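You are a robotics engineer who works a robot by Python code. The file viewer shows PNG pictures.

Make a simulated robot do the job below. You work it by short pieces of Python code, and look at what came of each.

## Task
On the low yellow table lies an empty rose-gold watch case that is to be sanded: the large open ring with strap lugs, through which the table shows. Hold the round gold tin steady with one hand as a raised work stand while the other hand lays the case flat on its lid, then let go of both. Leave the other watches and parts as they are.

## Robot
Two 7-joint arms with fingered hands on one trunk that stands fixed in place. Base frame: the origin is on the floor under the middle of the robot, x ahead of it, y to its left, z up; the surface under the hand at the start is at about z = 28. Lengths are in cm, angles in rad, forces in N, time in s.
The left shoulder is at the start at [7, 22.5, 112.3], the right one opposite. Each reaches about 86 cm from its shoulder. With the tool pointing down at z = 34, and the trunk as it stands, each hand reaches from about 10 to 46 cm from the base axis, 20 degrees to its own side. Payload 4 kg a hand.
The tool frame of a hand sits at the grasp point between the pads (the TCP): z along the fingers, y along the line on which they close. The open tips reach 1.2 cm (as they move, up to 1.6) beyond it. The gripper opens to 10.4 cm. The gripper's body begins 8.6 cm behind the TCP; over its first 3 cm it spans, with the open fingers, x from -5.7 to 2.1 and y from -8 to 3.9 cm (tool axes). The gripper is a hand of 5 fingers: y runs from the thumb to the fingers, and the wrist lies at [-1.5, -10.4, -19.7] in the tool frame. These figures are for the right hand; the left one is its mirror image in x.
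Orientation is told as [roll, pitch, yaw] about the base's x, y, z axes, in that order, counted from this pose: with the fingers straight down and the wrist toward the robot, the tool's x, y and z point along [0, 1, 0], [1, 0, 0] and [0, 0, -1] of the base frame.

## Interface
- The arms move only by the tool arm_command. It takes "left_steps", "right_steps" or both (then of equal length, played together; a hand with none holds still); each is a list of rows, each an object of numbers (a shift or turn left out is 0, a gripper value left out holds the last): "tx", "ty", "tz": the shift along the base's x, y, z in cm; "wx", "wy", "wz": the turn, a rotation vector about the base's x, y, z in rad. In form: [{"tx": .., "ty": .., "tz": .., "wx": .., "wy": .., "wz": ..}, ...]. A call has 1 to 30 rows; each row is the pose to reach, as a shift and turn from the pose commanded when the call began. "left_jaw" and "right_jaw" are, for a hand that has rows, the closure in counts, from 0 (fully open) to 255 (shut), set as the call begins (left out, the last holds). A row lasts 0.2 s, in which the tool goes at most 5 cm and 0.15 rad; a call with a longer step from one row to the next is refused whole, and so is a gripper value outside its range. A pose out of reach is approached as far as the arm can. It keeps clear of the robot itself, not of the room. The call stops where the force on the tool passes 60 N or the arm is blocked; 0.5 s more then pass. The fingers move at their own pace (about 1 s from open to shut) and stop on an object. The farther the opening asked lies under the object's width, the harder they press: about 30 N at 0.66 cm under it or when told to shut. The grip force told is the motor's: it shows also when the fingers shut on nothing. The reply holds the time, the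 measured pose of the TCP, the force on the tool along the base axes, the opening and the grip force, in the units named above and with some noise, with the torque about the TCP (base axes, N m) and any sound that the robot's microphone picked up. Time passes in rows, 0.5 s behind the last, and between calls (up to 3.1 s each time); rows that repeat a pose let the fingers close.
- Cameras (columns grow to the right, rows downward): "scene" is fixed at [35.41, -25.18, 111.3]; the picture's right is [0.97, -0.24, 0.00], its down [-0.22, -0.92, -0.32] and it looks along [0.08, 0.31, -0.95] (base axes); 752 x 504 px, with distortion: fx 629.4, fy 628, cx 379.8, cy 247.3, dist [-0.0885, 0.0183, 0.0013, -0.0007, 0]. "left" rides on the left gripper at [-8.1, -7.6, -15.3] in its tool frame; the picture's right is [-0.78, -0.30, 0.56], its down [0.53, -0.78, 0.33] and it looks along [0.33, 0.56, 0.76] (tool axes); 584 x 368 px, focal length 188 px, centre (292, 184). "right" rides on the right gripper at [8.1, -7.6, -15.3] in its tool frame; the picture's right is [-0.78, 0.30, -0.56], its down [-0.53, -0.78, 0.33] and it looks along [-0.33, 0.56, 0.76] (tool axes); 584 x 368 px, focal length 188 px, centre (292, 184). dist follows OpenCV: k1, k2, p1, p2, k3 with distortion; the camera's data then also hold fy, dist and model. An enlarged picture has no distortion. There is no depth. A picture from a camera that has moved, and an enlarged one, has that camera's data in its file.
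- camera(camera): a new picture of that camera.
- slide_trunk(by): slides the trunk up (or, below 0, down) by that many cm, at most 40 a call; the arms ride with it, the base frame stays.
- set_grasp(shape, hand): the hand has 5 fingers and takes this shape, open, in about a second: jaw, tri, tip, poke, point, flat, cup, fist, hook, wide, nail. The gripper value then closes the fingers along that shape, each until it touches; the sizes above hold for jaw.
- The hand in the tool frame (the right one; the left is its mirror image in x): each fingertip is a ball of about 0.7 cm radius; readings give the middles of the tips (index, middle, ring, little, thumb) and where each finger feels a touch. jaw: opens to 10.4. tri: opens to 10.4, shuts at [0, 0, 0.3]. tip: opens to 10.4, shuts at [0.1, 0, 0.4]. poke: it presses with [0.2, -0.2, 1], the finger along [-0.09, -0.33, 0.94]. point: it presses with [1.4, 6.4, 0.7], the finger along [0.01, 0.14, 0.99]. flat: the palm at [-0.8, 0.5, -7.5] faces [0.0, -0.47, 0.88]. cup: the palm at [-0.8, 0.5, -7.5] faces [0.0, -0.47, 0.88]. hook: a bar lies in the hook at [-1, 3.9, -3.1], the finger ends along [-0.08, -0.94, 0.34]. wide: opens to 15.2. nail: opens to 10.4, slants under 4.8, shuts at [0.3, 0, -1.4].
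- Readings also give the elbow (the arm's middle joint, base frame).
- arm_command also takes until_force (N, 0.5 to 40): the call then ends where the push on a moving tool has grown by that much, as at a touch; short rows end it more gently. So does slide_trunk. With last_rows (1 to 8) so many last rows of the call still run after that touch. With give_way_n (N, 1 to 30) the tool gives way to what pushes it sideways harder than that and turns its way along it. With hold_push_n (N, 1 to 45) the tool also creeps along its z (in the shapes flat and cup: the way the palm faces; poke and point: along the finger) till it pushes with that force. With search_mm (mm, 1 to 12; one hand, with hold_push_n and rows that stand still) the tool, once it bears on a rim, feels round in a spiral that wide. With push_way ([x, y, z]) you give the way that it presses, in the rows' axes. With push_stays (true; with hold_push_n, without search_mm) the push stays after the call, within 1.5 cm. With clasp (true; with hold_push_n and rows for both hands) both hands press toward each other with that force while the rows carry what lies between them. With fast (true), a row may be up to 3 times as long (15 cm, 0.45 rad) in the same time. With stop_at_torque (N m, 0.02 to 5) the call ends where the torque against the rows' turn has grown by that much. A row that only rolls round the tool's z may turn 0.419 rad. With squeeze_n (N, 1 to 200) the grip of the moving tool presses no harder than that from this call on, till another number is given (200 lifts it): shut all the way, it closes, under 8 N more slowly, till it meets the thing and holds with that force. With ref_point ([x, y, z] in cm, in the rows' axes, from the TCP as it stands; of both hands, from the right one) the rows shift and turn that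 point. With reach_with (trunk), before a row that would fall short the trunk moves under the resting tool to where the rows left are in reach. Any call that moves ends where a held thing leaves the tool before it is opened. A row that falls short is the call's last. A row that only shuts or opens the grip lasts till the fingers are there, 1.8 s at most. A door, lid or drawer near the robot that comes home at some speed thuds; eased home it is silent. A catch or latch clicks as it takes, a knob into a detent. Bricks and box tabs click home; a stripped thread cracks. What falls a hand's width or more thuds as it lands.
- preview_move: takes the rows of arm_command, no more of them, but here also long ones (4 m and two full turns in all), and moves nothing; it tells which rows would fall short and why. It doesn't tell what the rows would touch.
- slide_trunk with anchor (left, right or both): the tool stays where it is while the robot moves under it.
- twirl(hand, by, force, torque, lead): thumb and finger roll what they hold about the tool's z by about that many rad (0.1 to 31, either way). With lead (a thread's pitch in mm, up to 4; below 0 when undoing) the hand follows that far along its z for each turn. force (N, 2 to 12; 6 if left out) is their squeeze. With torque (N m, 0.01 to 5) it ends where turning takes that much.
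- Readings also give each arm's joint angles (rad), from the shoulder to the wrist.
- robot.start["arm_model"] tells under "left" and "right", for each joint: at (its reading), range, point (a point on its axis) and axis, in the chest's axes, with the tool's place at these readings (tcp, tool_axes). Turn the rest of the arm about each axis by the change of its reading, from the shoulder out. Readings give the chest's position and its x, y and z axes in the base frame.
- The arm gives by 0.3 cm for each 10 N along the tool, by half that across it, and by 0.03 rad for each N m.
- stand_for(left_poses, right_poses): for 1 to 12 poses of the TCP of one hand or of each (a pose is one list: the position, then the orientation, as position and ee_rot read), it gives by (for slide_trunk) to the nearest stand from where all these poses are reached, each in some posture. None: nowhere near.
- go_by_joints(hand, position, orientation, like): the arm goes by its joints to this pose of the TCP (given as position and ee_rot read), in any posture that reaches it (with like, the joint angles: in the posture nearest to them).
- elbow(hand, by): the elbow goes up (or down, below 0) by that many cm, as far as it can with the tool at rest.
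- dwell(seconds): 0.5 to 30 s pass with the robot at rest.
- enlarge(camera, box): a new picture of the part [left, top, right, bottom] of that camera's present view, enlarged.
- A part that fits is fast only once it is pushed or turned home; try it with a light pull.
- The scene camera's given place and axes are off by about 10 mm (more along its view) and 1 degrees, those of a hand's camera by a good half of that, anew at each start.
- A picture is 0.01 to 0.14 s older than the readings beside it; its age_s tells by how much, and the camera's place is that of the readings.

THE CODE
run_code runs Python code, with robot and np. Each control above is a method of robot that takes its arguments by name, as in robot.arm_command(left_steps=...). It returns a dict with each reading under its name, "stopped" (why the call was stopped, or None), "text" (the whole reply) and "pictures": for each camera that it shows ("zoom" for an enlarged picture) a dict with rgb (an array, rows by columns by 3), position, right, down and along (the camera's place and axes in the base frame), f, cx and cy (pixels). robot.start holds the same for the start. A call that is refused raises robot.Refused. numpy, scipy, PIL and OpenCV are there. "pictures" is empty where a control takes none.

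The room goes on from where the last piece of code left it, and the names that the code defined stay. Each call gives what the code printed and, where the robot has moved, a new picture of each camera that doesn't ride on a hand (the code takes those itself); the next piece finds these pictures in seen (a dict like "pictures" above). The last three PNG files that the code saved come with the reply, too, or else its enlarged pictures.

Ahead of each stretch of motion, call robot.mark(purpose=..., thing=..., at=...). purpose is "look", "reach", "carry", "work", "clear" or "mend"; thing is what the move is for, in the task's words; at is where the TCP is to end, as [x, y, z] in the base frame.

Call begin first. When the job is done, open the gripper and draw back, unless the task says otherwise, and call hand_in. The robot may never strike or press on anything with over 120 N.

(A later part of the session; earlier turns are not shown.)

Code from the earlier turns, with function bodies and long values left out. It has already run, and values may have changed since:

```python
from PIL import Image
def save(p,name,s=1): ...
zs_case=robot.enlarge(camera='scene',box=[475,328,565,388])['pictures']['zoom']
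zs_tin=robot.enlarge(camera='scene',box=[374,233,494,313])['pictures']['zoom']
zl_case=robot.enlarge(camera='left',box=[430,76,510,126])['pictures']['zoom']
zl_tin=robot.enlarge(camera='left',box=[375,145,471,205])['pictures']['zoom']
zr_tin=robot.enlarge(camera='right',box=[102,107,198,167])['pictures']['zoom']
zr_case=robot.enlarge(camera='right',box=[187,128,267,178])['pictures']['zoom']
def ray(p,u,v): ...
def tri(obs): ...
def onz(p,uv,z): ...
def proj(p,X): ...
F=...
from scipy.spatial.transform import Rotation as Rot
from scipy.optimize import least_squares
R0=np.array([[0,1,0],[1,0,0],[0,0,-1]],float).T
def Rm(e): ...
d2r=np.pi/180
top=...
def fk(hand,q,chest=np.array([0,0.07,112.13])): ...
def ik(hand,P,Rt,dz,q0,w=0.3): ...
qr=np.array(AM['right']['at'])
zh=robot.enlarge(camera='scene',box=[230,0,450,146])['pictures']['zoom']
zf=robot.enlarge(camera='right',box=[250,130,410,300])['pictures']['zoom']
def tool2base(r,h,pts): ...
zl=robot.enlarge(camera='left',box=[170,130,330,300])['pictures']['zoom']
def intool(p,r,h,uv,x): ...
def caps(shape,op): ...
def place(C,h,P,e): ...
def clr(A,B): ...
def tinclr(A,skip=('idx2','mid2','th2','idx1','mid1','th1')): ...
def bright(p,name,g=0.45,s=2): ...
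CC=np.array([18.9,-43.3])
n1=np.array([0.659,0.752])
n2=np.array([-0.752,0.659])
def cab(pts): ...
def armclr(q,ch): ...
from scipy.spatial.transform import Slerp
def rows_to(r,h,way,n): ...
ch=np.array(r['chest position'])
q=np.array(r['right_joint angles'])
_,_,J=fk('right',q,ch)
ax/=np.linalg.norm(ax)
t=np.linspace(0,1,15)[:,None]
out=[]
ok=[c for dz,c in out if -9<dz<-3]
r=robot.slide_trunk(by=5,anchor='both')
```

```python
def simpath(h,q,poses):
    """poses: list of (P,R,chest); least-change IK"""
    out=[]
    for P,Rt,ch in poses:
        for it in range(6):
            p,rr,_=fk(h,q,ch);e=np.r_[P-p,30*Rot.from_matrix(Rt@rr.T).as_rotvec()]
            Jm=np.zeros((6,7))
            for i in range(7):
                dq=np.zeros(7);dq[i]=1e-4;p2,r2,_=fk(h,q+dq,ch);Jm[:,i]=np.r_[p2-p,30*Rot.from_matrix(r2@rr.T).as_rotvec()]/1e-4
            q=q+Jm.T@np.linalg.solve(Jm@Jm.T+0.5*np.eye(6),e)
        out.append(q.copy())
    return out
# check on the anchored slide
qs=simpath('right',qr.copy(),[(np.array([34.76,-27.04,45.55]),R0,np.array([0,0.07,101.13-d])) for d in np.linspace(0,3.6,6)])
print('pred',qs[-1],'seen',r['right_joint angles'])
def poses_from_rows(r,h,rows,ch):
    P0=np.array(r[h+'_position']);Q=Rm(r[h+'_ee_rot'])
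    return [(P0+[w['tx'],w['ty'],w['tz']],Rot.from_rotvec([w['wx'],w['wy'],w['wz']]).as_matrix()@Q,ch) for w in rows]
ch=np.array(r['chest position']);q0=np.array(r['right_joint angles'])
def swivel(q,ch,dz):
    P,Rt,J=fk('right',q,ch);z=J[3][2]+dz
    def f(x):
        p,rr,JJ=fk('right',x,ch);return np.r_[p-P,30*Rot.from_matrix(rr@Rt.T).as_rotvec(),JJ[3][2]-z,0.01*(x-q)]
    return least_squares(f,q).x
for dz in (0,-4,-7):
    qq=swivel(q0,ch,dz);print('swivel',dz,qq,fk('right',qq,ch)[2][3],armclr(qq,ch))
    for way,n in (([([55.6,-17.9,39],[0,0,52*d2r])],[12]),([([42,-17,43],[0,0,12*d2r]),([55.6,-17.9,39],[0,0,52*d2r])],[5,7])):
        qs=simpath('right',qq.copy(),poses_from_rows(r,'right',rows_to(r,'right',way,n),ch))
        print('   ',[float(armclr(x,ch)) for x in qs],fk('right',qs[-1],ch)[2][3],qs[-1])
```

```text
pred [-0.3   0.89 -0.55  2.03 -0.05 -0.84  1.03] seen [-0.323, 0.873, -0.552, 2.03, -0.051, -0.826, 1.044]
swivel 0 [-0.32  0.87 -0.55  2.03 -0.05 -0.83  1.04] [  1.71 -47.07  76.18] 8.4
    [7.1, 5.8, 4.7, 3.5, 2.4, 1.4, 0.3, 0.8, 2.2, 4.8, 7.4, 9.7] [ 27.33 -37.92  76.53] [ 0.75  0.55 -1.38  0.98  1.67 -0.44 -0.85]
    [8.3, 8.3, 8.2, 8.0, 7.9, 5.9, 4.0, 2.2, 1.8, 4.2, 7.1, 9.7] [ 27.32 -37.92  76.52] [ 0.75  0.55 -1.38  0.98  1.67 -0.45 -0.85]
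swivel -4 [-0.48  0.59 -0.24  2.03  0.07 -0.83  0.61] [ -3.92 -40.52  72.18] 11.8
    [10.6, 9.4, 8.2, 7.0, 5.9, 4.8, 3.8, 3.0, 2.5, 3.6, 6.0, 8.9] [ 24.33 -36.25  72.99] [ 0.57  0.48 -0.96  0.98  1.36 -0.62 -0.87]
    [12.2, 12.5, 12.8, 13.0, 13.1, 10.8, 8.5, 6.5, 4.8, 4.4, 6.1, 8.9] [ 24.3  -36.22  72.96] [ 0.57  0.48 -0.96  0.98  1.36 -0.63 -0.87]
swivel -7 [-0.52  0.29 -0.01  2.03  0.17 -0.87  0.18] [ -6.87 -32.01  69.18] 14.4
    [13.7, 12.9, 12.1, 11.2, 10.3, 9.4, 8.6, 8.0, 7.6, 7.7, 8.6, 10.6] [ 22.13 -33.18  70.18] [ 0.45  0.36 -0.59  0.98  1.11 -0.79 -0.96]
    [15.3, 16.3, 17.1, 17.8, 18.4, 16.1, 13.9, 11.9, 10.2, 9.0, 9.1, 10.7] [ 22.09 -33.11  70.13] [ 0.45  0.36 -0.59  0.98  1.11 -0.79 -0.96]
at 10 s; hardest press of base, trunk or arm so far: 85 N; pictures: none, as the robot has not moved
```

```python
def cab(pts):
    pts=np.atleast_2d(pts)
    d=np.stack([(pts[:,:2]-CC)@n1,(pts[:,:2]-CC)@n2],1)
    return np.linalg.norm(np.maximum(d,0),axis=1)+np.minimum(d.max(1),0)
def seg(Pa,ea,Pb,eb,cha,chb,n):
    sl=Slerp([0,1],Rot.from_matrix([Rm(ea),Rm(eb)]))
    return [(np.array(Pa)+(np.array(Pb)-np.array(Pa))*t,sl(t).as_matrix(),cha+(chb-cha)*t) for t in np.arange(1,n+1)/n]
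P0=np.array(r['right_position']);e0=r['right_ee_rot'];ch2=ch-[0,0,5]
for dz in (-7,-7.5,-8,-8.2):
    qq=swivel(q0,ch,dz);print('swivel',dz,qq,fk('right',qq,ch)[2][3],armclr(qq,ch))
    y=lambda d:[0,0,d*d2r]
    legs=[('to case',seg(P0,e0,[44,-18,42],y(12),ch,ch,5)+seg([44,-18,42],y(12),[55.6,-17.9,39],y(52),ch,ch,7)),
      ('trunk',seg([55.6,-17.9,39],y(52),[55.6,-17.9,34],y(52),ch,ch2,2)),
      ('down',seg([55.6,-17.9,34],y(52),[55.6,-17.9,28.5],y(52),ch2,ch2,3)),
      ('up',seg([55.6,-17.9,28.5],y(52),[55.6,-17.9,34],y(52),ch2,ch2,3)),
      ('carry',seg([55.6,-17.9,34],y(52),[47.6,-4.4,34],y(70),ch2,ch2,6)),
      ('place',seg([47.6,-4.4,34],y(70),[47.6,-4.4,31],y(70),ch2,ch2,2)),
      ('away',seg([47.6,-4.4,31],y(70),[48,-10,42],y(60),ch2,ch2,4))]
    q=qq.copy()
    for n,ps in legs:
        qs=simpath('right',q,ps);q=qs[-1]
        print('   ',n,[float(armclr(x,p[2])) for x,p in zip(qs,ps)],fk('right',q,ps[-1][2])[2][3],q)
```

```text
swivel -7 [-0.52  0.29 -0.01  2.03  0.17 -0.87  0.18] [ -6.87 -32.01  69.18] 14.4
    to case [15.1, 15.8, 16.4, 16.8, 17.2, 15.2, 13.2, 11.4, 9.9, 9.0, 9.2, 10.7] [ 22.1  -33.12  70.14] [ 0.45  0.36 -0.59  0.98  1.11 -0.79 -0.96]
    trunk [10.7, 10.7] [ 22.1  -33.12  65.14] [ 0.45  0.36 -0.59  0.98  1.11 -0.79 -0.96]
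    down [11.9, 13.3, 15.2] [ 24.5  -29.21  65.32] [ 0.52  0.24 -0.55  0.62  1.25 -0.69 -1.28]
    up [13.3, 11.8, 10.6] [ 22.17 -33.26  65.23] [ 0.45  0.37 -0.6   0.98  1.12 -0.78 -0.95]
    carry [10.7, 10.9, 11.4, 11.9, 12.6, 13.4] [ 20.06 -29.99  63.13] [ 0.37  0.27 -0.77  1.2   0.97 -0.85 -0.9 ]
    place [14.1, 14.9] [ 20.44 -28.53  62.96] [ 0.38  0.23 -0.77  1.06  1.02 -0.78 -1.01]
    away [12.5, 10.6, 8.9, 7.4] [ 17.68 -35.97  64.34] [ 0.31  0.46 -0.67  1.56  0.88 -0.97 -0.57]
swivel -7.5 [-0.52  0.23  0.04  2.03  0.19 -0.88  0.09] [ -7.13 -29.91  68.68] 14.8
    to case [15.7, 16.5, 17.3, 17.9, 18.4, 16.4, 14.5, 12.7, 11.3, 10.3, 10.2, 11.4] [ 21.72 -32.23  69.61] [ 0.43  0.33 -0.51  0.98  1.05 -0.83 -0.98]
    trunk [11.4, 11.4] [ 21.72 -32.23  64.61] [ 0.43  0.33 -0.51  0.98  1.05 -0.83 -0.98]
    down [12.5, 13.9, 15.6] [ 24.3  -28.7   65.07] [ 0.5   0.22 -0.47  0.62  1.19 -0.72 -1.29]
    up [13.8, 12.5, 11.3] [ 21.77 -32.36  64.68] [ 0.43  0.33 -0.52  0.98  1.06 -0.82 -0.98]
    carry [11.5, 11.8, 12.3, 12.9, 13.5, 14.3] [ 19.29 -28.98  62.57] [ 0.34  0.24 -0.69  1.2   0.92 -0.89 -0.94]
    place [15.0, 15.7] [ 19.75 -27.64  62.5 ] [ 0.35  0.2  -0.69  1.06  0.97 -0.82 -1.04]
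    away [13.5, 11.8, 10.3, 8.9] [ 16.81 -34.6   63.42] [ 0.27  0.41 -0.58  1.56  0.84 -1.02 -0.62]
swivel -8 [-0.51  0.14  0.09  2.03  0.21 -0.9  -0.02] [ -7.22 -27.34  68.18] 15.2
    to case [16.3, 17.4, 18.3, 19.0, 19.7, 17.8, 16.0, 14.4, 13.0, 12.0, 11.6, 12.5] [ 21.32 -31.09  69.03] [ 0.4   0.29 -0.41  0.98  0.99 -0.87 -1.02]
    trunk [12.5, 12.5] [ 21.32 -31.09  64.03] [ 0.4   0.29 -0.41  0.98  0.99 -0.87 -1.02]
    down [13.4, 14.6, 16.1] [ 24.09 -28.04  64.8 ] [ 0.49  0.19 -0.38  0.62  1.11 -0.74 -1.31]
    up [14.6, 13.3, 12.3] [ 21.36 -31.21  64.09] [ 0.41  0.29 -0.42  0.98  1.   -0.86 -1.01]
    carry [12.6, 13.0, 13.5, 14.1, 14.8, 15.6] [ 18.43 -27.67  61.98] [ 0.3   0.19 -0.59  1.2   0.87 -0.93 -0.98]
    place [16.2, 16.8] [ 18.99 -26.49  62.02] [ 0.32  0.16 -0.6   1.06  0.91 -0.86 -1.08]
    away [14.9, 13.4, 12.1, 11.0] [ 15.86 -32.78  62.43] [ 0.23  0.35 -0.49  1.56  0.8  -1.08 -0.68]
swivel -8.2 [-0.51  0.1   0.12  2.03  0.22 -0.91 -0.07] [ -7.18 -26.09  67.98] 15.4
    to case [16.6, 17.7, 18.7, 19.6, 20.3, 18.5, 16.7, 15.1, 13.7, 12.8, 12.3, 13.0] [ 21.16 -30.51  68.78] [ 0.4   0.27 -0.36  0.98  0.96 -0.89 -1.04]
    trunk [13.0, 13.0] [ 21.16 -30.51  63.78] [ 0.4   0.27 -0.36  0.98  0.96 -0.89 -1.04]
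    down [13.9, 15.0, 16.4] [ 24.01 -27.71  64.68] [ 0.49  0.18 -0.34  0.62  1.08 -0.76 -1.32]
    up [15.0, 13.8, 12.9] [ 21.19 -30.63  63.83] [ 0.4   0.27 -0.37  0.98  0.96 -0.88 -1.03]
    carry [13.2, 13.6, 14.2, 14.8, 15.5, 16.3] [ 18.04 -27.    61.73] [ 0.29  0.17 -0.55  1.2   0.84 -0.96 -1.01]
    place [16.8, 17.4] [ 18.66 -25.91  61.81] [ 0.31  0.14 -0.55  1.06  0.88 -0.88 -1.1 ]
    away [15.6, 14.2, 13.0, 12.0] [ 15.44 -31.84  62.01] [ 0.21  0.31 -0.45  1.56  0.78 -1.11 -0.71]
at 10 s; hardest press of base, trunk or arm so far: 85 N; pictures: none, as the robot has not moved
```

```python
robot.mark(purpose='mend',thing='right elbow clear of the cabinet',at=r['right_position'])
r=robot.elbow(hand='right',by=-8.6);print(r['text'])
ch=np.array(r['chest position']);q0=np.array(r['right_joint angles']);print(armclr(q0,ch))
y=lambda d:[0,0,d*d2r]
rowsR=rows_to(r,'right',[([44,-18,42],y(12)),([55.6,-17.9,38.5],y(52))],[4,6])
qs=simpath('right',q0.copy(),poses_from_rows(r,'right',rowsR,ch))
for x in qs: print(armclr(x,ch),fk('right',x,ch)[2][3],x)
```

```text
time_s: 11.4
left_position: [42.48, 11.28, 39.82]
left_ee_rot: [-0.001, 0.0, -0.002]
left_force: [0.7, -0.6, -0.7]
left_torque: [0.0, 0.01, -0.05]
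left_opening: 10.19
left_grip_force: 0.1
left_shape: tri
left_fingertips: [[-0.79, 5.78, 0.32], [0.93, 5.92, 0.4], [2.53, -0.71, -5.53], [3.61, -0.77, -6.11], [0.0, -5.99, 0.2]]
left_joint angles: [-0.049, 0.269, -0.62, 1.644, -0.257, -0.948, 0.791]
left_elbow: [7.12, 30.22, 65.2]
right_position: [33.7, -26.17, 44.83]
right_ee_rot: [0.03, 0.017, -0.004]
right_force: [0.0, 0.0, -0.3]
right_torque: [0.02, -0.02, -0.02]
right_opening: 10.4
right_grip_force: 0.1
right_shape: nail
right_fingertips: [[0.03, 5.79, 0.22], [-0.88, -0.28, -4.68], [-2.57, -0.63, -5.45], [-3.76, -0.85, -6.07], [-0.05, -6.03, 0.21]]
right_joint angles: [-0.506, 0.084, 0.134, 2.033, 0.227, -0.913, -0.099]
right_elbow: [-7.16, -25.48, 67.89]
trunk travel left (down, up): [-47.0, 47.0]
chest position: [-0.03, 0.11, 97.34]
chest axes: [[1.0, 0.0, -0.0001], [0.0, 1.0, -0.0006], [0.0001, 0.0006, 1.0]]
hardest press of base, trunk or arm so far: 85 N
stops so far: 2
15.5
17.1 [ -4.74 -25.04  66.54] [-0.42  0.08  0.08  1.97  0.19 -0.92 -0.12]
18.5 [ -2.18 -24.63  65.66] [-0.34  0.07  0.03  1.9   0.17 -0.92 -0.14]
19.6 [  0.48 -24.2   64.98] [-0.26  0.06 -0.02  1.81  0.15 -0.92 -0.16]
20.6 [  3.22 -23.72  64.53] [-0.17  0.04 -0.06  1.72  0.14 -0.91 -0.18]
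18.6 [  5.81 -26.05  64.51] [-0.1   0.12 -0.11  1.63  0.27 -0.9  -0.27]
16.6 [  8.58 -28.    64.81] [-0.01  0.18 -0.16  1.54  0.4  -0.88 -0.38]
14.8 [ 11.51 -29.48  65.38] [ 0.08  0.23 -0.21  1.42  0.54 -0.87 -0.51]
13.4 [ 14.57 -30.37  66.19] [ 0.18  0.26 -0.27  1.29  0.69 -0.87 -0.67]
12.8 [ 17.78 -30.6   67.21] [ 0.28  0.27 -0.31  1.14  0.83 -0.87 -0.85]
13.4 [ 21.2  -30.11  68.53] [ 0.4   0.26 -0.35  0.96  0.95 -0.89 -1.06]
at 11 s; hardest press of base, trunk or arm so far: 85 N; pictures: scene
```

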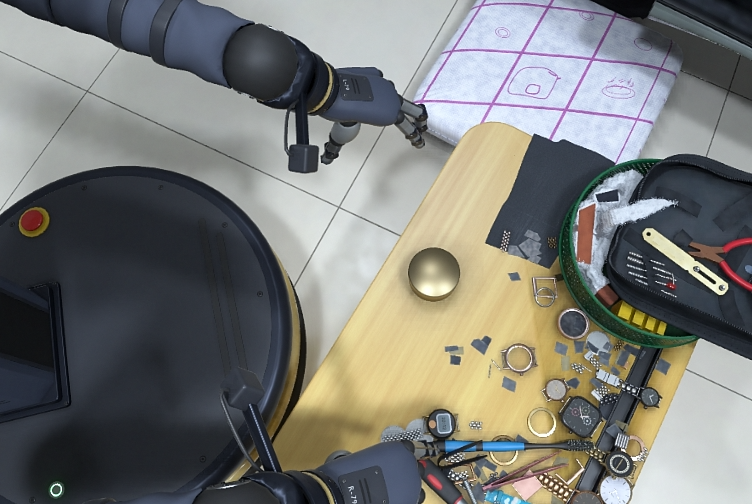

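```python
def bez(r,h,ctrl,e1,n,rotpow=1.0):
    P0=np.array(r[h+'_position']);pts=[P0]+[np.array(c,float) for c in ctrl]
    sl=Slerp([0,1],Rot.from_matrix([Rm(r[h+'_ee_rot']),Rm(e1)]));out=[]
    for t in np.arange(1,n+1)/n:
        b=pts
        while len(b)>1: b=[b[i]*(1-t)+b[i+1]*t for i in range(len(b)-1)]
        out.append((b[0],sl(t**rotpow).as_matrix()))
    return out
def torows(r,h,ps):
    P0=np.array(r[h+'_position']);Q0=Rm(r[h+'_ee_rot'])
    return [dict(zip(['tx','ty','tz','wx','wy','wz'],map(float,np.r_[P-P0,Rot.from_matrix(Q@Q0.T).as_rotvec()]))) for P,Q in ps]
EL=[-52*d2r,0,-5*d2r]
pR=bez(r,'right',[[45,-13,42],[55.6,-17.9,38]],y(52),11,1.4)
pL=bez(r,'left',[[45,7,39.5],[48,1.5,38.5]],EL,11)
qs=simpath('right',q0.copy(),[(P,Q,ch) for P,Q in pR]);print([float(armclr(x,ch)) for x in qs])
pv=robot.preview_move(left_steps=torows(r,'left',pL),right_steps=torows(r,'right',pR));print(pv['text'])
if 'every row is in reach' in pv['text'] and min(armclr(x,ch) for x in qs)>12.5:
    robot.mark(purpose='reach',thing='rose-gold watch case (right hand), round gold tin (left hand)',at=[55.6,-17.9,38])
    r=robot.arm_command(left_steps=torows(r,'left',pL[:7]),right_steps=torows(r,'right',pR[:7]),right_jaw=136)
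    print(r['stopped'],r['right_elbow'],'pred',fk('right',qs[6],ch)[2][3])
    q1=np.array(r['right_joint angles']);qs2=simpath('right',q1.copy(),[(P,Q,ch) for P,Q in pR[7:]]);c=[float(armclr(x,ch)) for x in qs2];print(c)
    if r['stopped'] is None and min(c)>12 and np.linalg.norm(np.array(r['right_elbow'])-fk('right',qs[6],ch)[2][3])<2:
        r=robot.arm_command(left_steps=torows(r,'left',pL[7:]),right_steps=torows(r,'right',pR[7:]))
    print(r['text'])
    r2=r;L2=robot.camera(camera='left')['pictures']['left'];R2=robot.camera(camera='right')['pictures']['right']
    save(L2,'a.png',2);save(R2,'b.png',2)
```

```text
[17.4, 18.7, 19.3, 19.4, 18.9, 18.0, 16.8, 15.4, 14.2, 13.3, 13.7]
every row is in reach
left fingertips at the last pose, as now bent (base frame): [[53.8, 0.2, 38.9], [54.0, 1.2, 37.5], [47.9, 7.3, 39.9], [47.9, 8.5, 39.4], [42.1, 1.8, 38.4]]
right fingertips at the last pose, as now bent (base frame): [[59.2, -13.5, 37.8], [56.2, -18.8, 42.7], [57.2, -20.1, 43.5], [58.0, -20.9, 44.1], [51.9, -22.8, 37.8]]
None [10.22, -31.22, 65.97] pred [  9.05 -27.84  64.81]
[12.5, 11.2, 10.8, 11.9]
time_s: 13.3
left_position: [46.0, 5.38, 39.05]
left_ee_rot: [-0.575, 0.006, -0.057]
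left_force: [-0.6, -0.6, 0.0]
left_torque: [0.03, -0.01, 0.01]
left_opening: 10.19
left_grip_force: 0.2
left_shape: tri
left_fingertips: [[-0.79, 5.78, 0.32], [0.93, 5.92, 0.4], [2.53, -0.71, -5.53], [3.61, -0.77, -6.11], [0.0, -5.99, 0.2]]
left_joint angles: [0.126, 0.384, -0.737, 1.381, 0.529, -0.412, 0.649]
left_elbow: [12.41, 33.48, 66.72]
right_position: [47.98, -17.06, 40.57]
right_ee_rot: [0.015, 0.01, 0.483]
right_force: [-0.4, -0.6, 0.2]
right_torque: [-0.04, -0.02, 0.01]
right_opening: 4.84
right_grip_force: 0.0
right_shape: nail
right_fingertips: [[0.11, 3.15, -1.29], [-0.93, -0.5, -4.67], [-2.57, -0.63, -5.45], [-3.54, -0.74, -6.11], [0.11, -3.21, -1.37]]
right_joint angles: [0.04, 0.297, -0.321, 1.511, 0.463, -0.841, -0.258]
right_elbow: [10.22, -31.22, 65.97]
left joints allow a turn about the tool's z of: [0.175, -1.047]
right joints allow a turn about the tool's z of: [0.698, -2.793]
trunk travel left (down, up): [-47.0, 47.0]
chest position: [-0.22, 0.09, 97.43]
chest axes: [[1.0, 0.0, 0.0001], [0.0, 1.0, 0.0001], [-0.0001, -0.0001, 1.0]]
hardest press of base, trunk or arm so far: 85 N
stops so far: 2
at 13 s; hardest press of base, trunk or arm so far: 85 N; pictures: scene, a.png, b.png
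```

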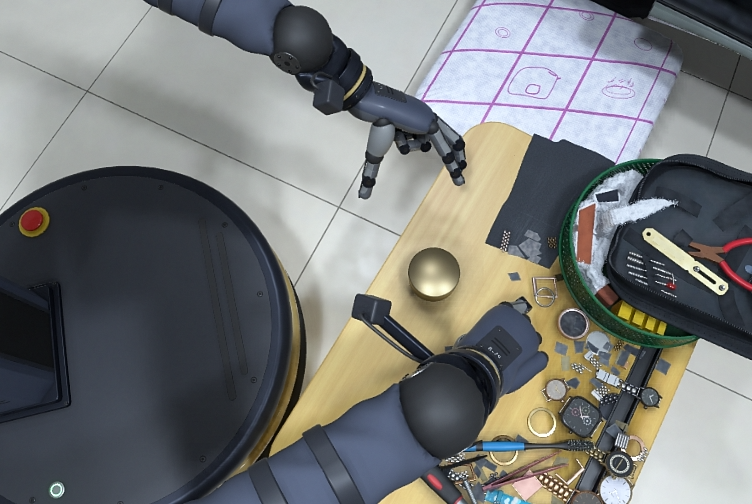

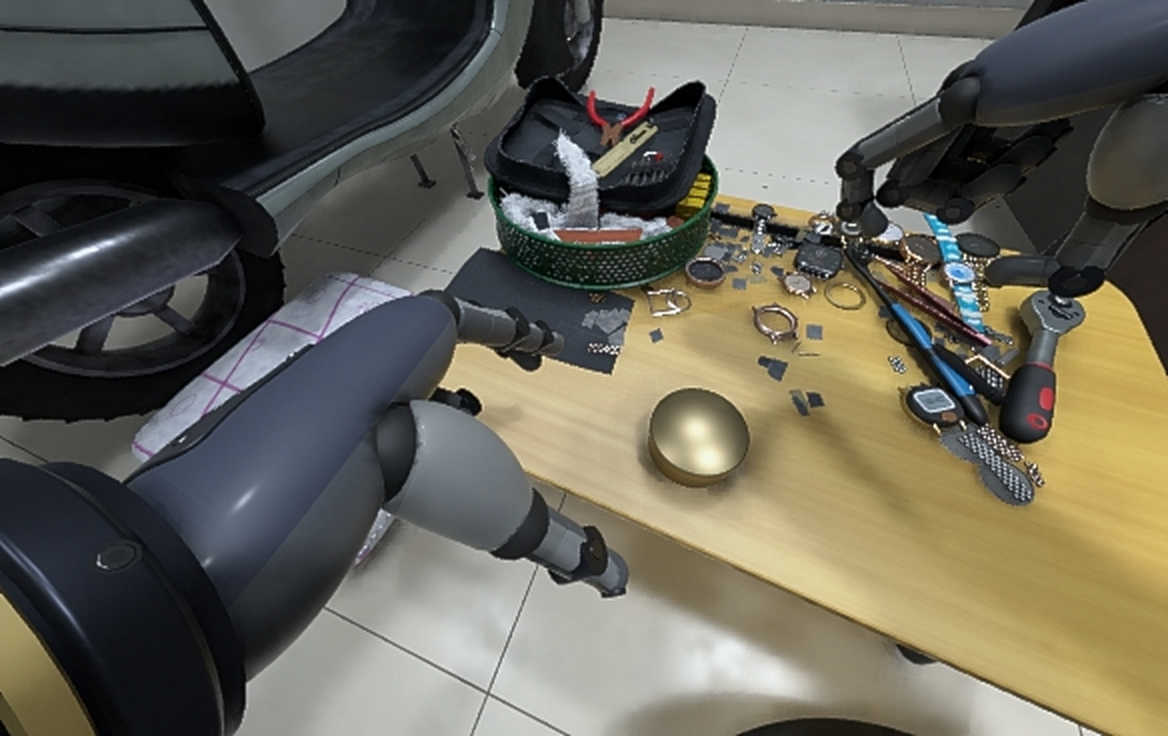

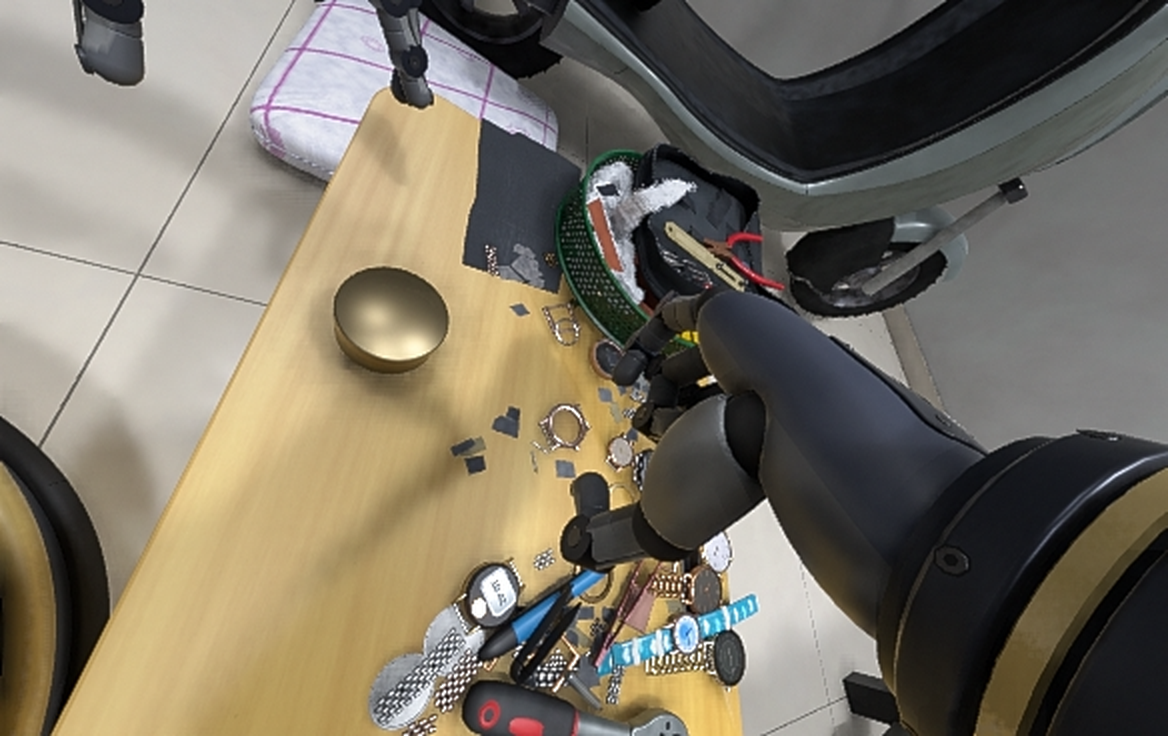

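```python
print('R pred',qs[6],'seen',np.array(r['right_joint angles']))
qL0=np.array([-0.049, 0.269, -0.62, 1.644, -0.257, -0.948, 0.791])
qsl=simpath('left',qL0.copy(),[(P,Q,ch) for P,Q in pL]);print('L pred',qsl[6],'seen',np.array(r['left_joint angles']))
zA=robot.enlarge(camera='left',box=[404,20,584,170])['pictures']['zoom'];bright(zA,'a.png',0.6,2)
zl2=robot.enlarge(camera='left',box=[352,140,432,190])['pictures']['zoom'];save(zl2,'b.png',2)
zr2=robot.enlarge(camera='right',box=[232,190,332,253])['pictures']['zoom'];save(zr2,'c.png',2)
```

```text
R pred [ 0.    0.18 -0.18  1.52  0.43 -0.9  -0.41] seen [ 0.04  0.3  -0.32  1.51  0.46 -0.84 -0.26]
L pred [ 0.13  0.39 -0.74  1.39  0.53 -0.41  0.66] seen [ 0.13  0.38 -0.74  1.38  0.53 -0.41  0.65]
at 13 s; hardest press of base, trunk or arm so far: 85 N; pictures: a.png, b.png, c.png
```

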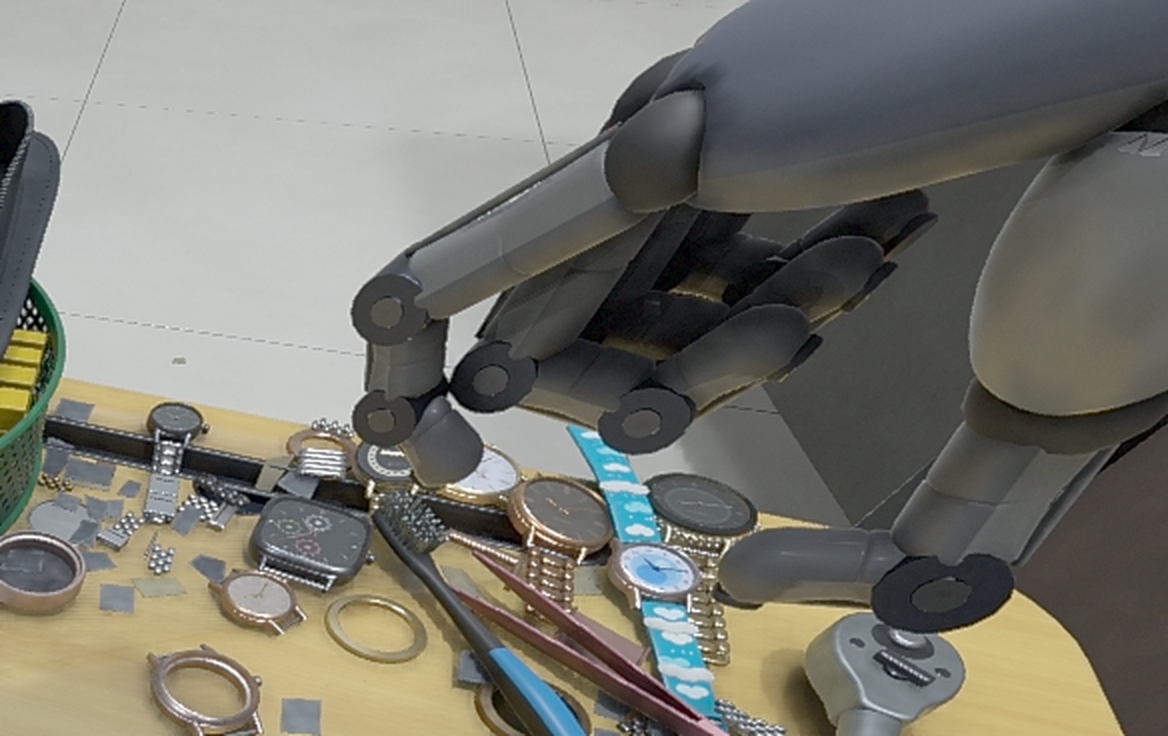

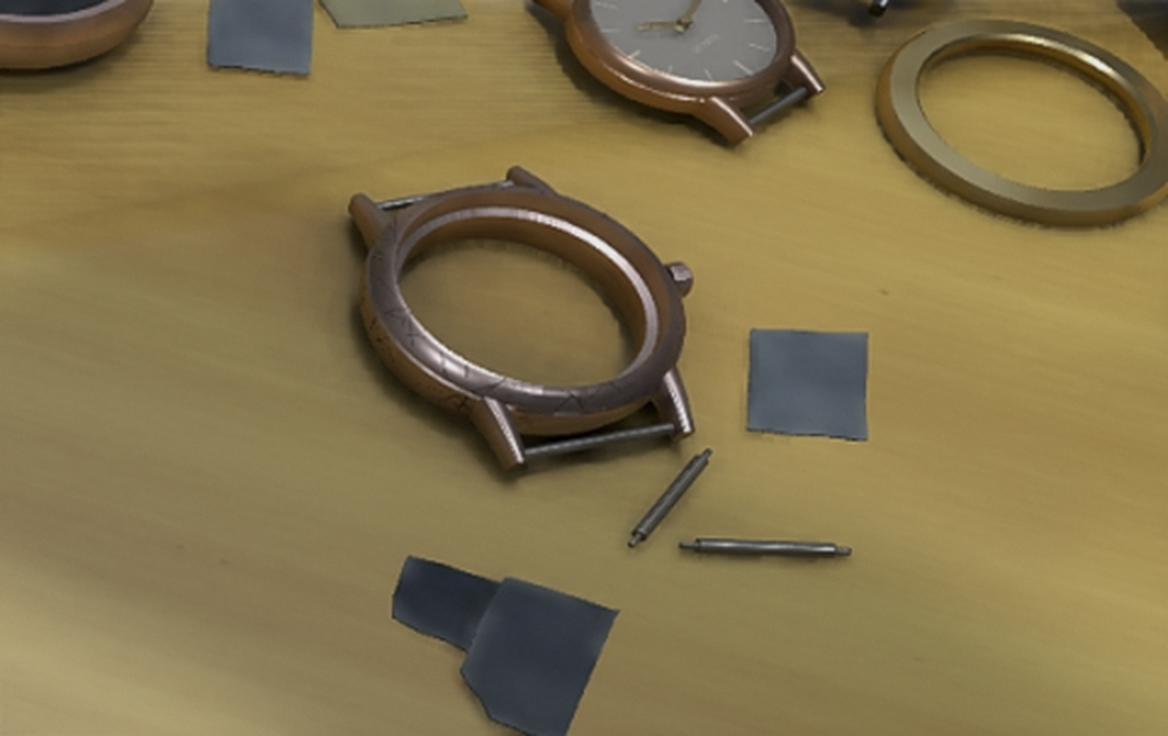

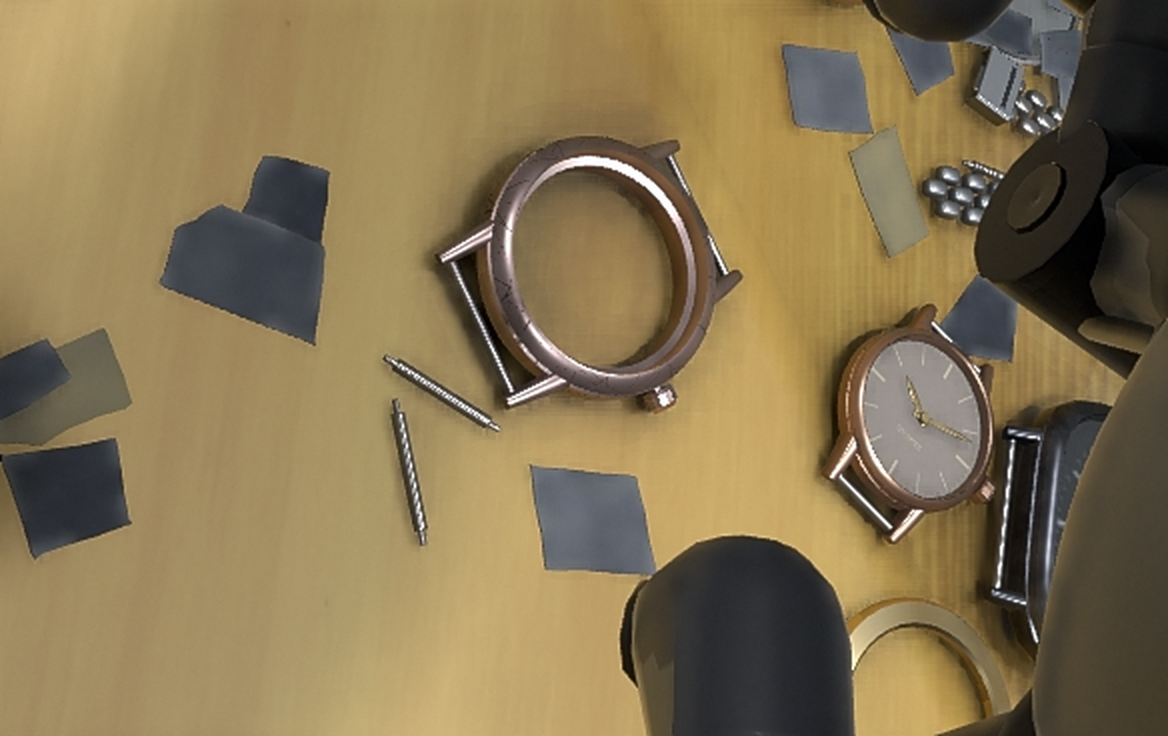

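```python
zl2t=robot.enlarge(camera='left',box=[302,188,398,248])['pictures']['zoom'];save(zl2t,'a.png')
zr2t=robot.enlarge(camera='right',box=[148,130,244,190])['pictures']['zoom'];save(zr2t,'b.png')
zs2=robot.enlarge(camera='scene',box=[340,110,490,210])['pictures']['zoom'];save(zs2,'c.png')
print(proj(zs2,tool2base(r,'left',r['left_fingertips'])))
print(proj(zA,tool2base(r,'right',r['right_fingertips']))*2)
```

```text
[[553.09 383.87]
 [542.2  349.89]
 [258.63 157.05]
 [247.01 116.19]
 [ 87.68 439.49]]
[[464.65 470.55]
 [777.67 367.68]
 [836.49 297.31]
 [883.01 245.46]
 [785.46 579.75]]
at 13 s; hardest press of base, trunk or arm so far: 85 N; pictures: a.png, b.png, c.png
```

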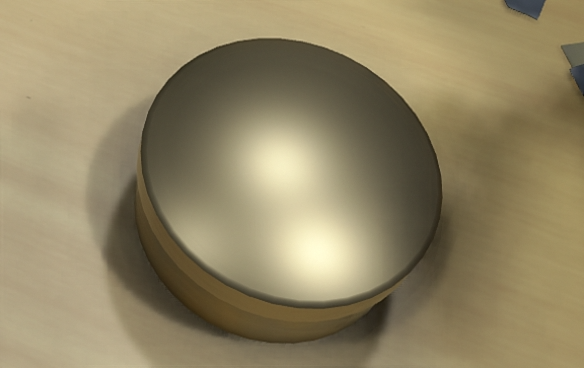

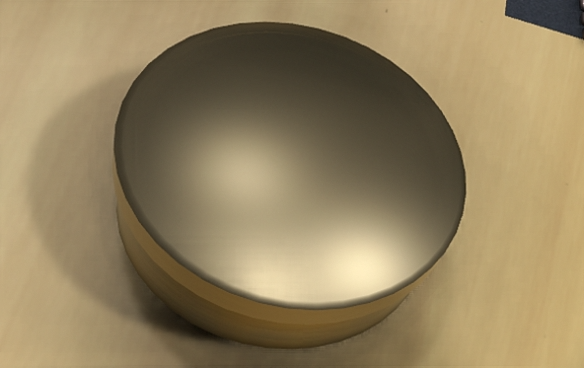

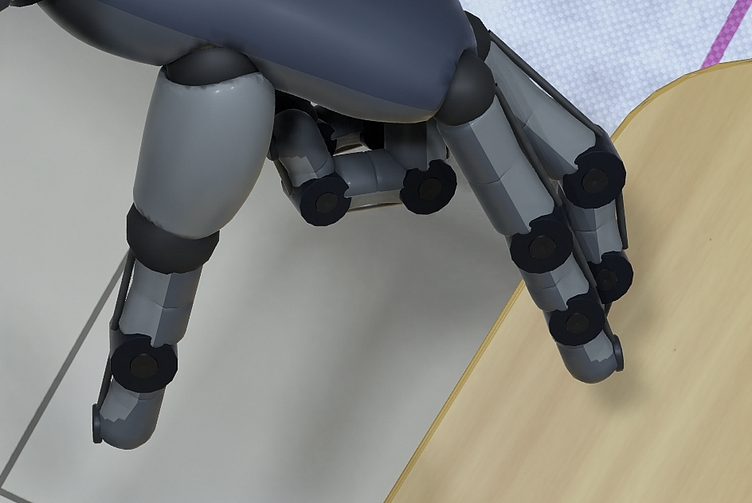

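```python
rs=robot.start
V={'zs_case':(zs_case,'s','s'),'zs_tin':(zs_tin,'s','s'),'zs2':(zs2,'s','s'),'zh':(zh,'s','s'),
   'zl_case':(zl_case,'l','l0'),'zl_tin':(zl_tin,'l','l0'),'zl':(zl,'l','l0'),'zl2':(zl2,'l','l2'),'zl2t':(zl2t,'l','l2'),'zA':(zA,'l','l2'),
   'zr_case':(zr_case,'r','r0'),'zr_tin':(zr_tin,'r','r0'),'zf':(zf,'r','r0'),'zr2':(zr2,'r','r2'),'zr2t':(zr2t,'r','r2')}
OBS=[]
for k,v in F.items():
    if k!='ctr': OBS+= [(k,n,uv) for n,uv in zip(('zs_case','zl_case','zr_case'),v)]
h2=lambda d,n:[(k,n,(uv[0]/2,uv[1]/2)) for k,uv in d.items()]
OBS+=h2(dict(A=(513,463),B=(684,433),C=(358,202),D=(515,173),crown=(680,276),s1=(747,431),s2=(751,329),s3=(867,440),s4=(868,333),b1=(631,546),b2=(709,450),b3=(680,545),b4=(851,551),p1=(619,610),p2=(410,556)),'zl2')
OBS+=h2(dict(A=(443,258),B=(510,401),C=(675,146),D=(738,276),crown=(660,399),s1=(530,465),s2=(636,476),s3=(545,569),s4=(655,574),b1=(385,357),b2=(500,429),b3=(396,399),b4=(423,545),p1=(316,345),p2=(264,156)),'zr2')
OBS+=[('p1','zs_case',(77,227)),('p2','zs_case',(86,61)),('p1','zr_case',(188,252)),('p2','zr_case',(134,186)),('p1','zl_case',(358,353)),('s4','zl_case',(551,122)),('s4','zr_case',(371,295))]
OBS+=[('speck',n,uv) for n,uv in dict(zs_tin=(548,50),zl_tin=(39,162),zr_tin=(289,43),zl2t=(28,97),zr2t=(386,11),zs2=(675,350)).items()]
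tL0=tool2base(rs,'left',rs['left_fingertips']);tL2=tool2base(r2,'left',r2['left_fingertips']);tR2=tool2base(r2,'right',r2['right_fingertips'])
tR0=tool2base(rs,'right',[[0,5.79,0.35],[0,-5.86,0.14]])
KN=[(tL2[0],'zs2',(591,359)),(tL2[4],'zs2',(127,423)),(tL0[0],'zh',(658,330)),(tL0[4],'zh',(308,395)),(tL0[0],'zl',(346,92.5)),(tL0[4],'zl',(414.5,340)),
    (tR2[0],'zA',(225,227.5)),(tR2[4],'zA',(378.5,284)),(tR0[0],'zf',(247,95.5)),(tR0[1],'zf',(168.5,328.5)),(tR2[4],'zr2',(371.5,320))]
RIM=[('zs_tin',uv) for uv in top['s'][1][:4]]+[('zl_tin',uv) for uv in top['l'][1]]+[('zr_tin',uv) for uv in top['r'][1]]+[('zl2t',uv) for uv in [(141,145),(268,38),(442,195),(325,307)]]+[('zr2t',uv) for uv in [(115,145),(262,22),(466,188),(320,309)]]
def corr(p,c,dv=None):
    M=np.array([p['right'],p['down'],p['along']]).T
    if dv is not None: c=c+dv
    M2=M@Rot.from_rotvec(c[3:]).as_matrix();q=dict(p);q['position']=np.array(p['position'])+M@c[:3];q['right'],q['down'],q['along']=M2.T;return q
def solve():
    names=sorted({o[0] for o in OBS});poses=sorted({v[2] for v in V.values()}-{'s'})
    X0=np.array([tri([(V[n][0],uv) for k,n,uv in OBS if k==nm])[0] for nm in names])
    def unpack(x):
        C=dict(zip('slr',x[:18].reshape(3,6)));D=dict(zip(poses,x[18:18+6*len(poses)].reshape(-1,6)));i=18+6*len(poses)
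        return C,D,x[i:i+4],dict(zip(names,x[i+4:].reshape(-1,3)))
    def f(x):
        C,D,T,X=unpack(x);cv={n:corr(v[0],C[v[1]],D.get(v[2])) for n,v in V.items()};e=[]
        def off(P,n,uv):
            p=cv[n];return (proj(p,P)-uv)*((P-p['position'])@p['along'])/p['f']
        for k,n,uv in OBS: e+=list(off(X[k],n,uv)/0.04)
        for P,n,uv in KN: e+=list(off(P,n,uv)/0.12)
        for n,uv in RIM: e.append((np.linalg.norm(onz(cv[n],uv,T[2])[:2]-T[:2])-T[3])/0.04)
        e+=list(C['s']/[.6,.6,1.2,.012,.012,.012])
        for c in 'lr': e+=list(C[c]/[.4,.4,.6,.007,.007,.007])
        for d in D.values(): e+=list(d/[.06,.06,.06,.002,.002,.002])
        flat=[X[k][2] for k in ('s1','s2','s3','s4','p1','p2','speck')];e+=list((np.array(flat)-np.mean(flat))/0.05)
        return np.array(e)
    s=least_squares(f,np.r_[np.zeros(18+6*len(poses)),[47.6,-4.06,30.3,3.53],X0.ravel()],loss='soft_l1')
    return unpack(s.x),s
(C,D,T,X),s=solve()
np.set_printoptions(precision=3);print(C,T,np.sqrt(np.mean(s.fun**2)));np.set_printoptions(precision=2)
for k,v in X.items(): print(k,v)
print(s.fun[2*len(OBS):2*len(OBS)+2*len(KN)].reshape(-1,2)*0.12)
cen=(X['A']+X['B']+X['C']+X['D'])/4;ax=X['C']+X['D']-X['A']-X['B'];print('case',cen,np.degrees(np.arctan2(ax[1],ax[0])))
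```

```text
{'s': array([-0.112,  0.058,  0.603, -0.005, -0.011,  0.019]), 'l': array([0.679, 0.077, 0.511, 0.001, 0.009, 0.004]), 'r': array([-0.407,  0.141, -0.18 ,  0.002,  0.   , -0.004])} [46.72  -4.276 31.316  3.405] 13.79772941000476
A [ 52.57 -16.2   28.43]
B [ 52.17 -18.41  28.45]
C [ 57.04 -17.01  28.43]
D [ 56.63 -19.2   28.45]
b1 [ 51.07 -16.83  28.27]
b2 [ 51.89 -18.63  28.29]
b3 [ 50.84 -17.38  28.25]
b4 [ 49.98 -19.17  28.3 ]
crown [ 54.15 -19.79  28.67]
p1 [ 50.34 -16.11  28.22]
p2 [ 51.24 -13.64  28.35]
s1 [ 52.01 -19.33  28.24]
s2 [ 53.34 -20.47  28.22]
s3 [ 51.32 -20.58  28.21]
s4 [ 52.7  -21.73  28.26]
speck [52.08 -0.09 28.24]
[[-0.02 -0.05]
 [-0.14 -0.01]
 [ 0.    0.07]
 [-0.03 -0.03]
 [ 0.03 -0.01]
 [-0.08 -0.08]
 [-0.27  0.12]
 [ 0.1   0.03]
 [ 0.15  0.1 ]
 [ 0.37 -0.11]
 [-0.07  0.17]]
case [ 54.6  -17.7   28.44] -10.18623577961773
at 13 s; hardest press of base, trunk or arm so far: 85 N; pictures: none, as the robot has not moved
```

```python
def report(s):
    e=s.fun;n=len(OBS)
    for i,o in enumerate(OBS):
        if np.abs(e[2*i:2*i+2]).max()>1.5: print(o,e[2*i:2*i+2])
    j=2*n+2*len(KN);print('rim',e[j:j+len(RIM)]);print('priors',e[j+len(RIM):])
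report(s);print(s.status,s.nfev,s.cost)
```

```text
('p2', 'zl2', (205.0, 278.0)) [-2.62 16.75]
('speck', 'zs_tin', (548, 50)) [ 0.42 -1.99]
('speck', 'zs2', (675, 350)) [-47.45 211.65]
rim [ 0.57 -1.1  -0.52  0.04  0.26 -0.49  0.09 -0.56  0.33  0.35  0.54 -0.21
  0.32 -0.39 -0.04 -0.08 -0.22  0.17  0.54  0.1 ]
priors [-0.19  0.1   0.5  -0.39 -0.94  1.57  1.7   0.19  0.85  0.09  1.29  0.52
 -1.02  0.35 -0.3   0.26  0.06 -0.5   0.06 -0.02 -0.1   0.04  0.28  0.43
  0.07  0.05  0.17 -0.01 -0.05 -0.27  0.59 -0.    0.85 -0.04  0.54 -0.21
 -0.78  0.05 -0.92  0.11 -0.52  0.08 -0.2  -0.49 -0.73  0.23 -0.52  1.96
 -0.25]
2 36 301.887013639359
at 13 s; hardest press of base, trunk or arm so far: 85 N; pictures: none, as the robot has not moved
```

```python
OBS=[o for o in OBS if (o[0],o[1]) not in (('p2','zl2'),('speck','zs2'))]
(C,D,T,X),s=solve();report(s)
np.set_printoptions(precision=3);print(C,T,np.sqrt(np.mean(s.fun**2)));np.set_printoptions(precision=2)
cov=np.linalg.inv(s.jac.T@s.jac);i=18+6*len(D);print('sd tin',np.sqrt(np.diag(cov))[i:i+7])
for k,v in X.items(): print(k,v,end='; ')
cen=(X['A']+X['B']+X['C']+X['D'])/4;print('\ncase',cen)
cv={n:corr(v[0],C[v[1]],D.get(v[2])) for n,v in V.items()}
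TZ=np.mean([X[k][2] for k in ('s1','s2','s3','s4','p1','speck')]);print('table',TZ)
from PIL import ImageDraw
def overlay(p,circs,name,s=2,pts=()):
    im=Image.fromarray(np.asarray(p['rgb']).astype(np.uint8));im=im.resize((im.width*s,im.height*s),Image.LANCZOS);d=ImageDraw.Draw(im)
    for (c,rad,col) in circs:
        for t in np.linspace(0,2*np.pi,72,endpoint=False):
            u,v=proj(p,np.array(c)+rad*np.array([np.cos(t),np.sin(t),0]))*s+(s-1)/2;d.ellipse([u-1,v-1,u+1,v+1],fill=col)
    for P in pts:
        u,v=proj(p,P)*s+(s-1)/2;d.ellipse([u-4,v-4,u+4,v+4],outline='cyan')
    im.save(name)
cs=[([cen[0],cen[1],TZ],1.9,'red'),([cen[0],cen[1],TZ+0.55],1.97,'lime'),([cen[0],cen[1],TZ+0.8],1.7,'cyan')]
overlay(cv['zl2'],cs,'a.png');overlay(cv['zr2'],cs,'b.png')
for n,uv,x in [('idx PIP',(392,308),1.3),('idx DIP',(385,420),1.0),('idx MCP',(660,150),1.0),('mid PIP',(490,380),-0.2),('mid DIP',(642,422),-0.2),('th IP',(942,592),0.8),('th MCP',(1070,400),0.3)]:
    print('R nail',n,intool(cv['zA'],r2,'right',np.array(uv)/2,x))
for n,uv,x in [('idx PIP',(541,246),-1.6),('idx DIP',(577,323),-1.5),('idx MCP',(462,85),-1.0),('mid PIP',(596,180),0.2),('mid DIP',(610,277),0.2),('ring PIP',(429,189),2.0),('ring DIP',(325,201),1.9),('th IP',(144,364),-0.8),('th MCP',(175,235),-0.3)]:
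    print('L tri',n,intool(cv['zs2'],r2,'left',uv,x))
```

```text
rim [ 0.57 -0.33 -0.14 -0.15  0.17 -0.55  0.15 -0.58  0.11  0.02  0.62 -0.18
  0.27 -0.35  0.14 -0.03 -0.13  0.12  0.36 -0.06]
priors [-0.45  0.77  0.14  0.01 -0.76  1.55  1.75  0.14  0.83 -0.09  1.07  0.49
 -0.95  0.38 -0.29  0.09  0.13 -0.62  0.09 -0.03 -0.23  0.1   0.58  0.43
  0.04  0.05  0.3  -0.13 -0.31 -0.28  0.85 -0.07  0.36  0.01  0.67 -0.19
 -1.13  0.12 -0.4   0.01 -0.61  0.04  0.12 -0.2  -0.36  0.5  -0.08  0.05
 -0.03]
{'s': array([-0.268,  0.463,  0.173,  0.   , -0.009,  0.019]), 'l': array([ 0.699,  0.056,  0.497, -0.001,  0.007,  0.003]), 'r': array([-0.381,  0.152, -0.171,  0.001,  0.001, -0.004])} [46.775 -4.298 31.156  3.422] 0.4782386463376501
sd tin [0.1  0.07 0.17 0.02 0.13 0.09 0.19]
A [ 52.68 -16.28  28.22]; B [ 52.27 -18.5   28.24]; C [ 57.18 -17.1   28.21]; D [ 56.77 -19.3   28.23]; b1 [ 51.16 -16.92  28.06]; b2 [ 51.99 -18.72  28.08]; b3 [ 50.93 -17.46  28.04]; b4 [ 50.06 -19.27  28.09]; crown [ 54.27 -19.9   28.46]; p1 [ 50.43 -16.2   28.01]; p2 [ 51.38 -13.68  28.01]; s1 [ 52.12 -19.43  28.02]; s2 [ 53.46 -20.58  28.  ]; s3 [ 51.42 -20.69  27.99]; s4 [ 52.82 -21.85  28.04]; speck [52.17 -0.09 28.01]; 
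case [ 54.72 -17.8   28.22]
table 28.01047505653933
R nail idx PIP [ 1.3   5.57 -4.57]
R nail idx DIP [ 1.    4.59 -2.19]
R nail idx MCP [ 1.    2.94 -7.96]
R nail mid PIP [-0.2   3.22 -3.1 ]
R nail mid DIP [-0.2   0.32 -3.2 ]
R nail th IP [ 0.8  -5.34 -2.41]
R nail th MCP [ 0.3  -4.34 -5.66]
L tri idx PIP [-1.6   4.56 -3.65]
L tri idx DIP [-1.5   5.39 -1.22]
L tri idx MCP [-1.    3.02 -7.98]
L tri mid PIP [ 0.2   6.42 -4.1 ]
L tri mid DIP [ 0.2   6.68 -1.28]
L tri ring PIP [ 2.    2.6  -3.64]
L tri ring DIP [ 1.9  -0.05 -3.9 ]
L tri th IP [-0.8  -5.28 -1.89]
L tri th MCP [-0.3  -4.05 -5.  ]
at 13 s; hardest press of base, trunk or arm so far: 85 N; pictures: a.png, b.png
```

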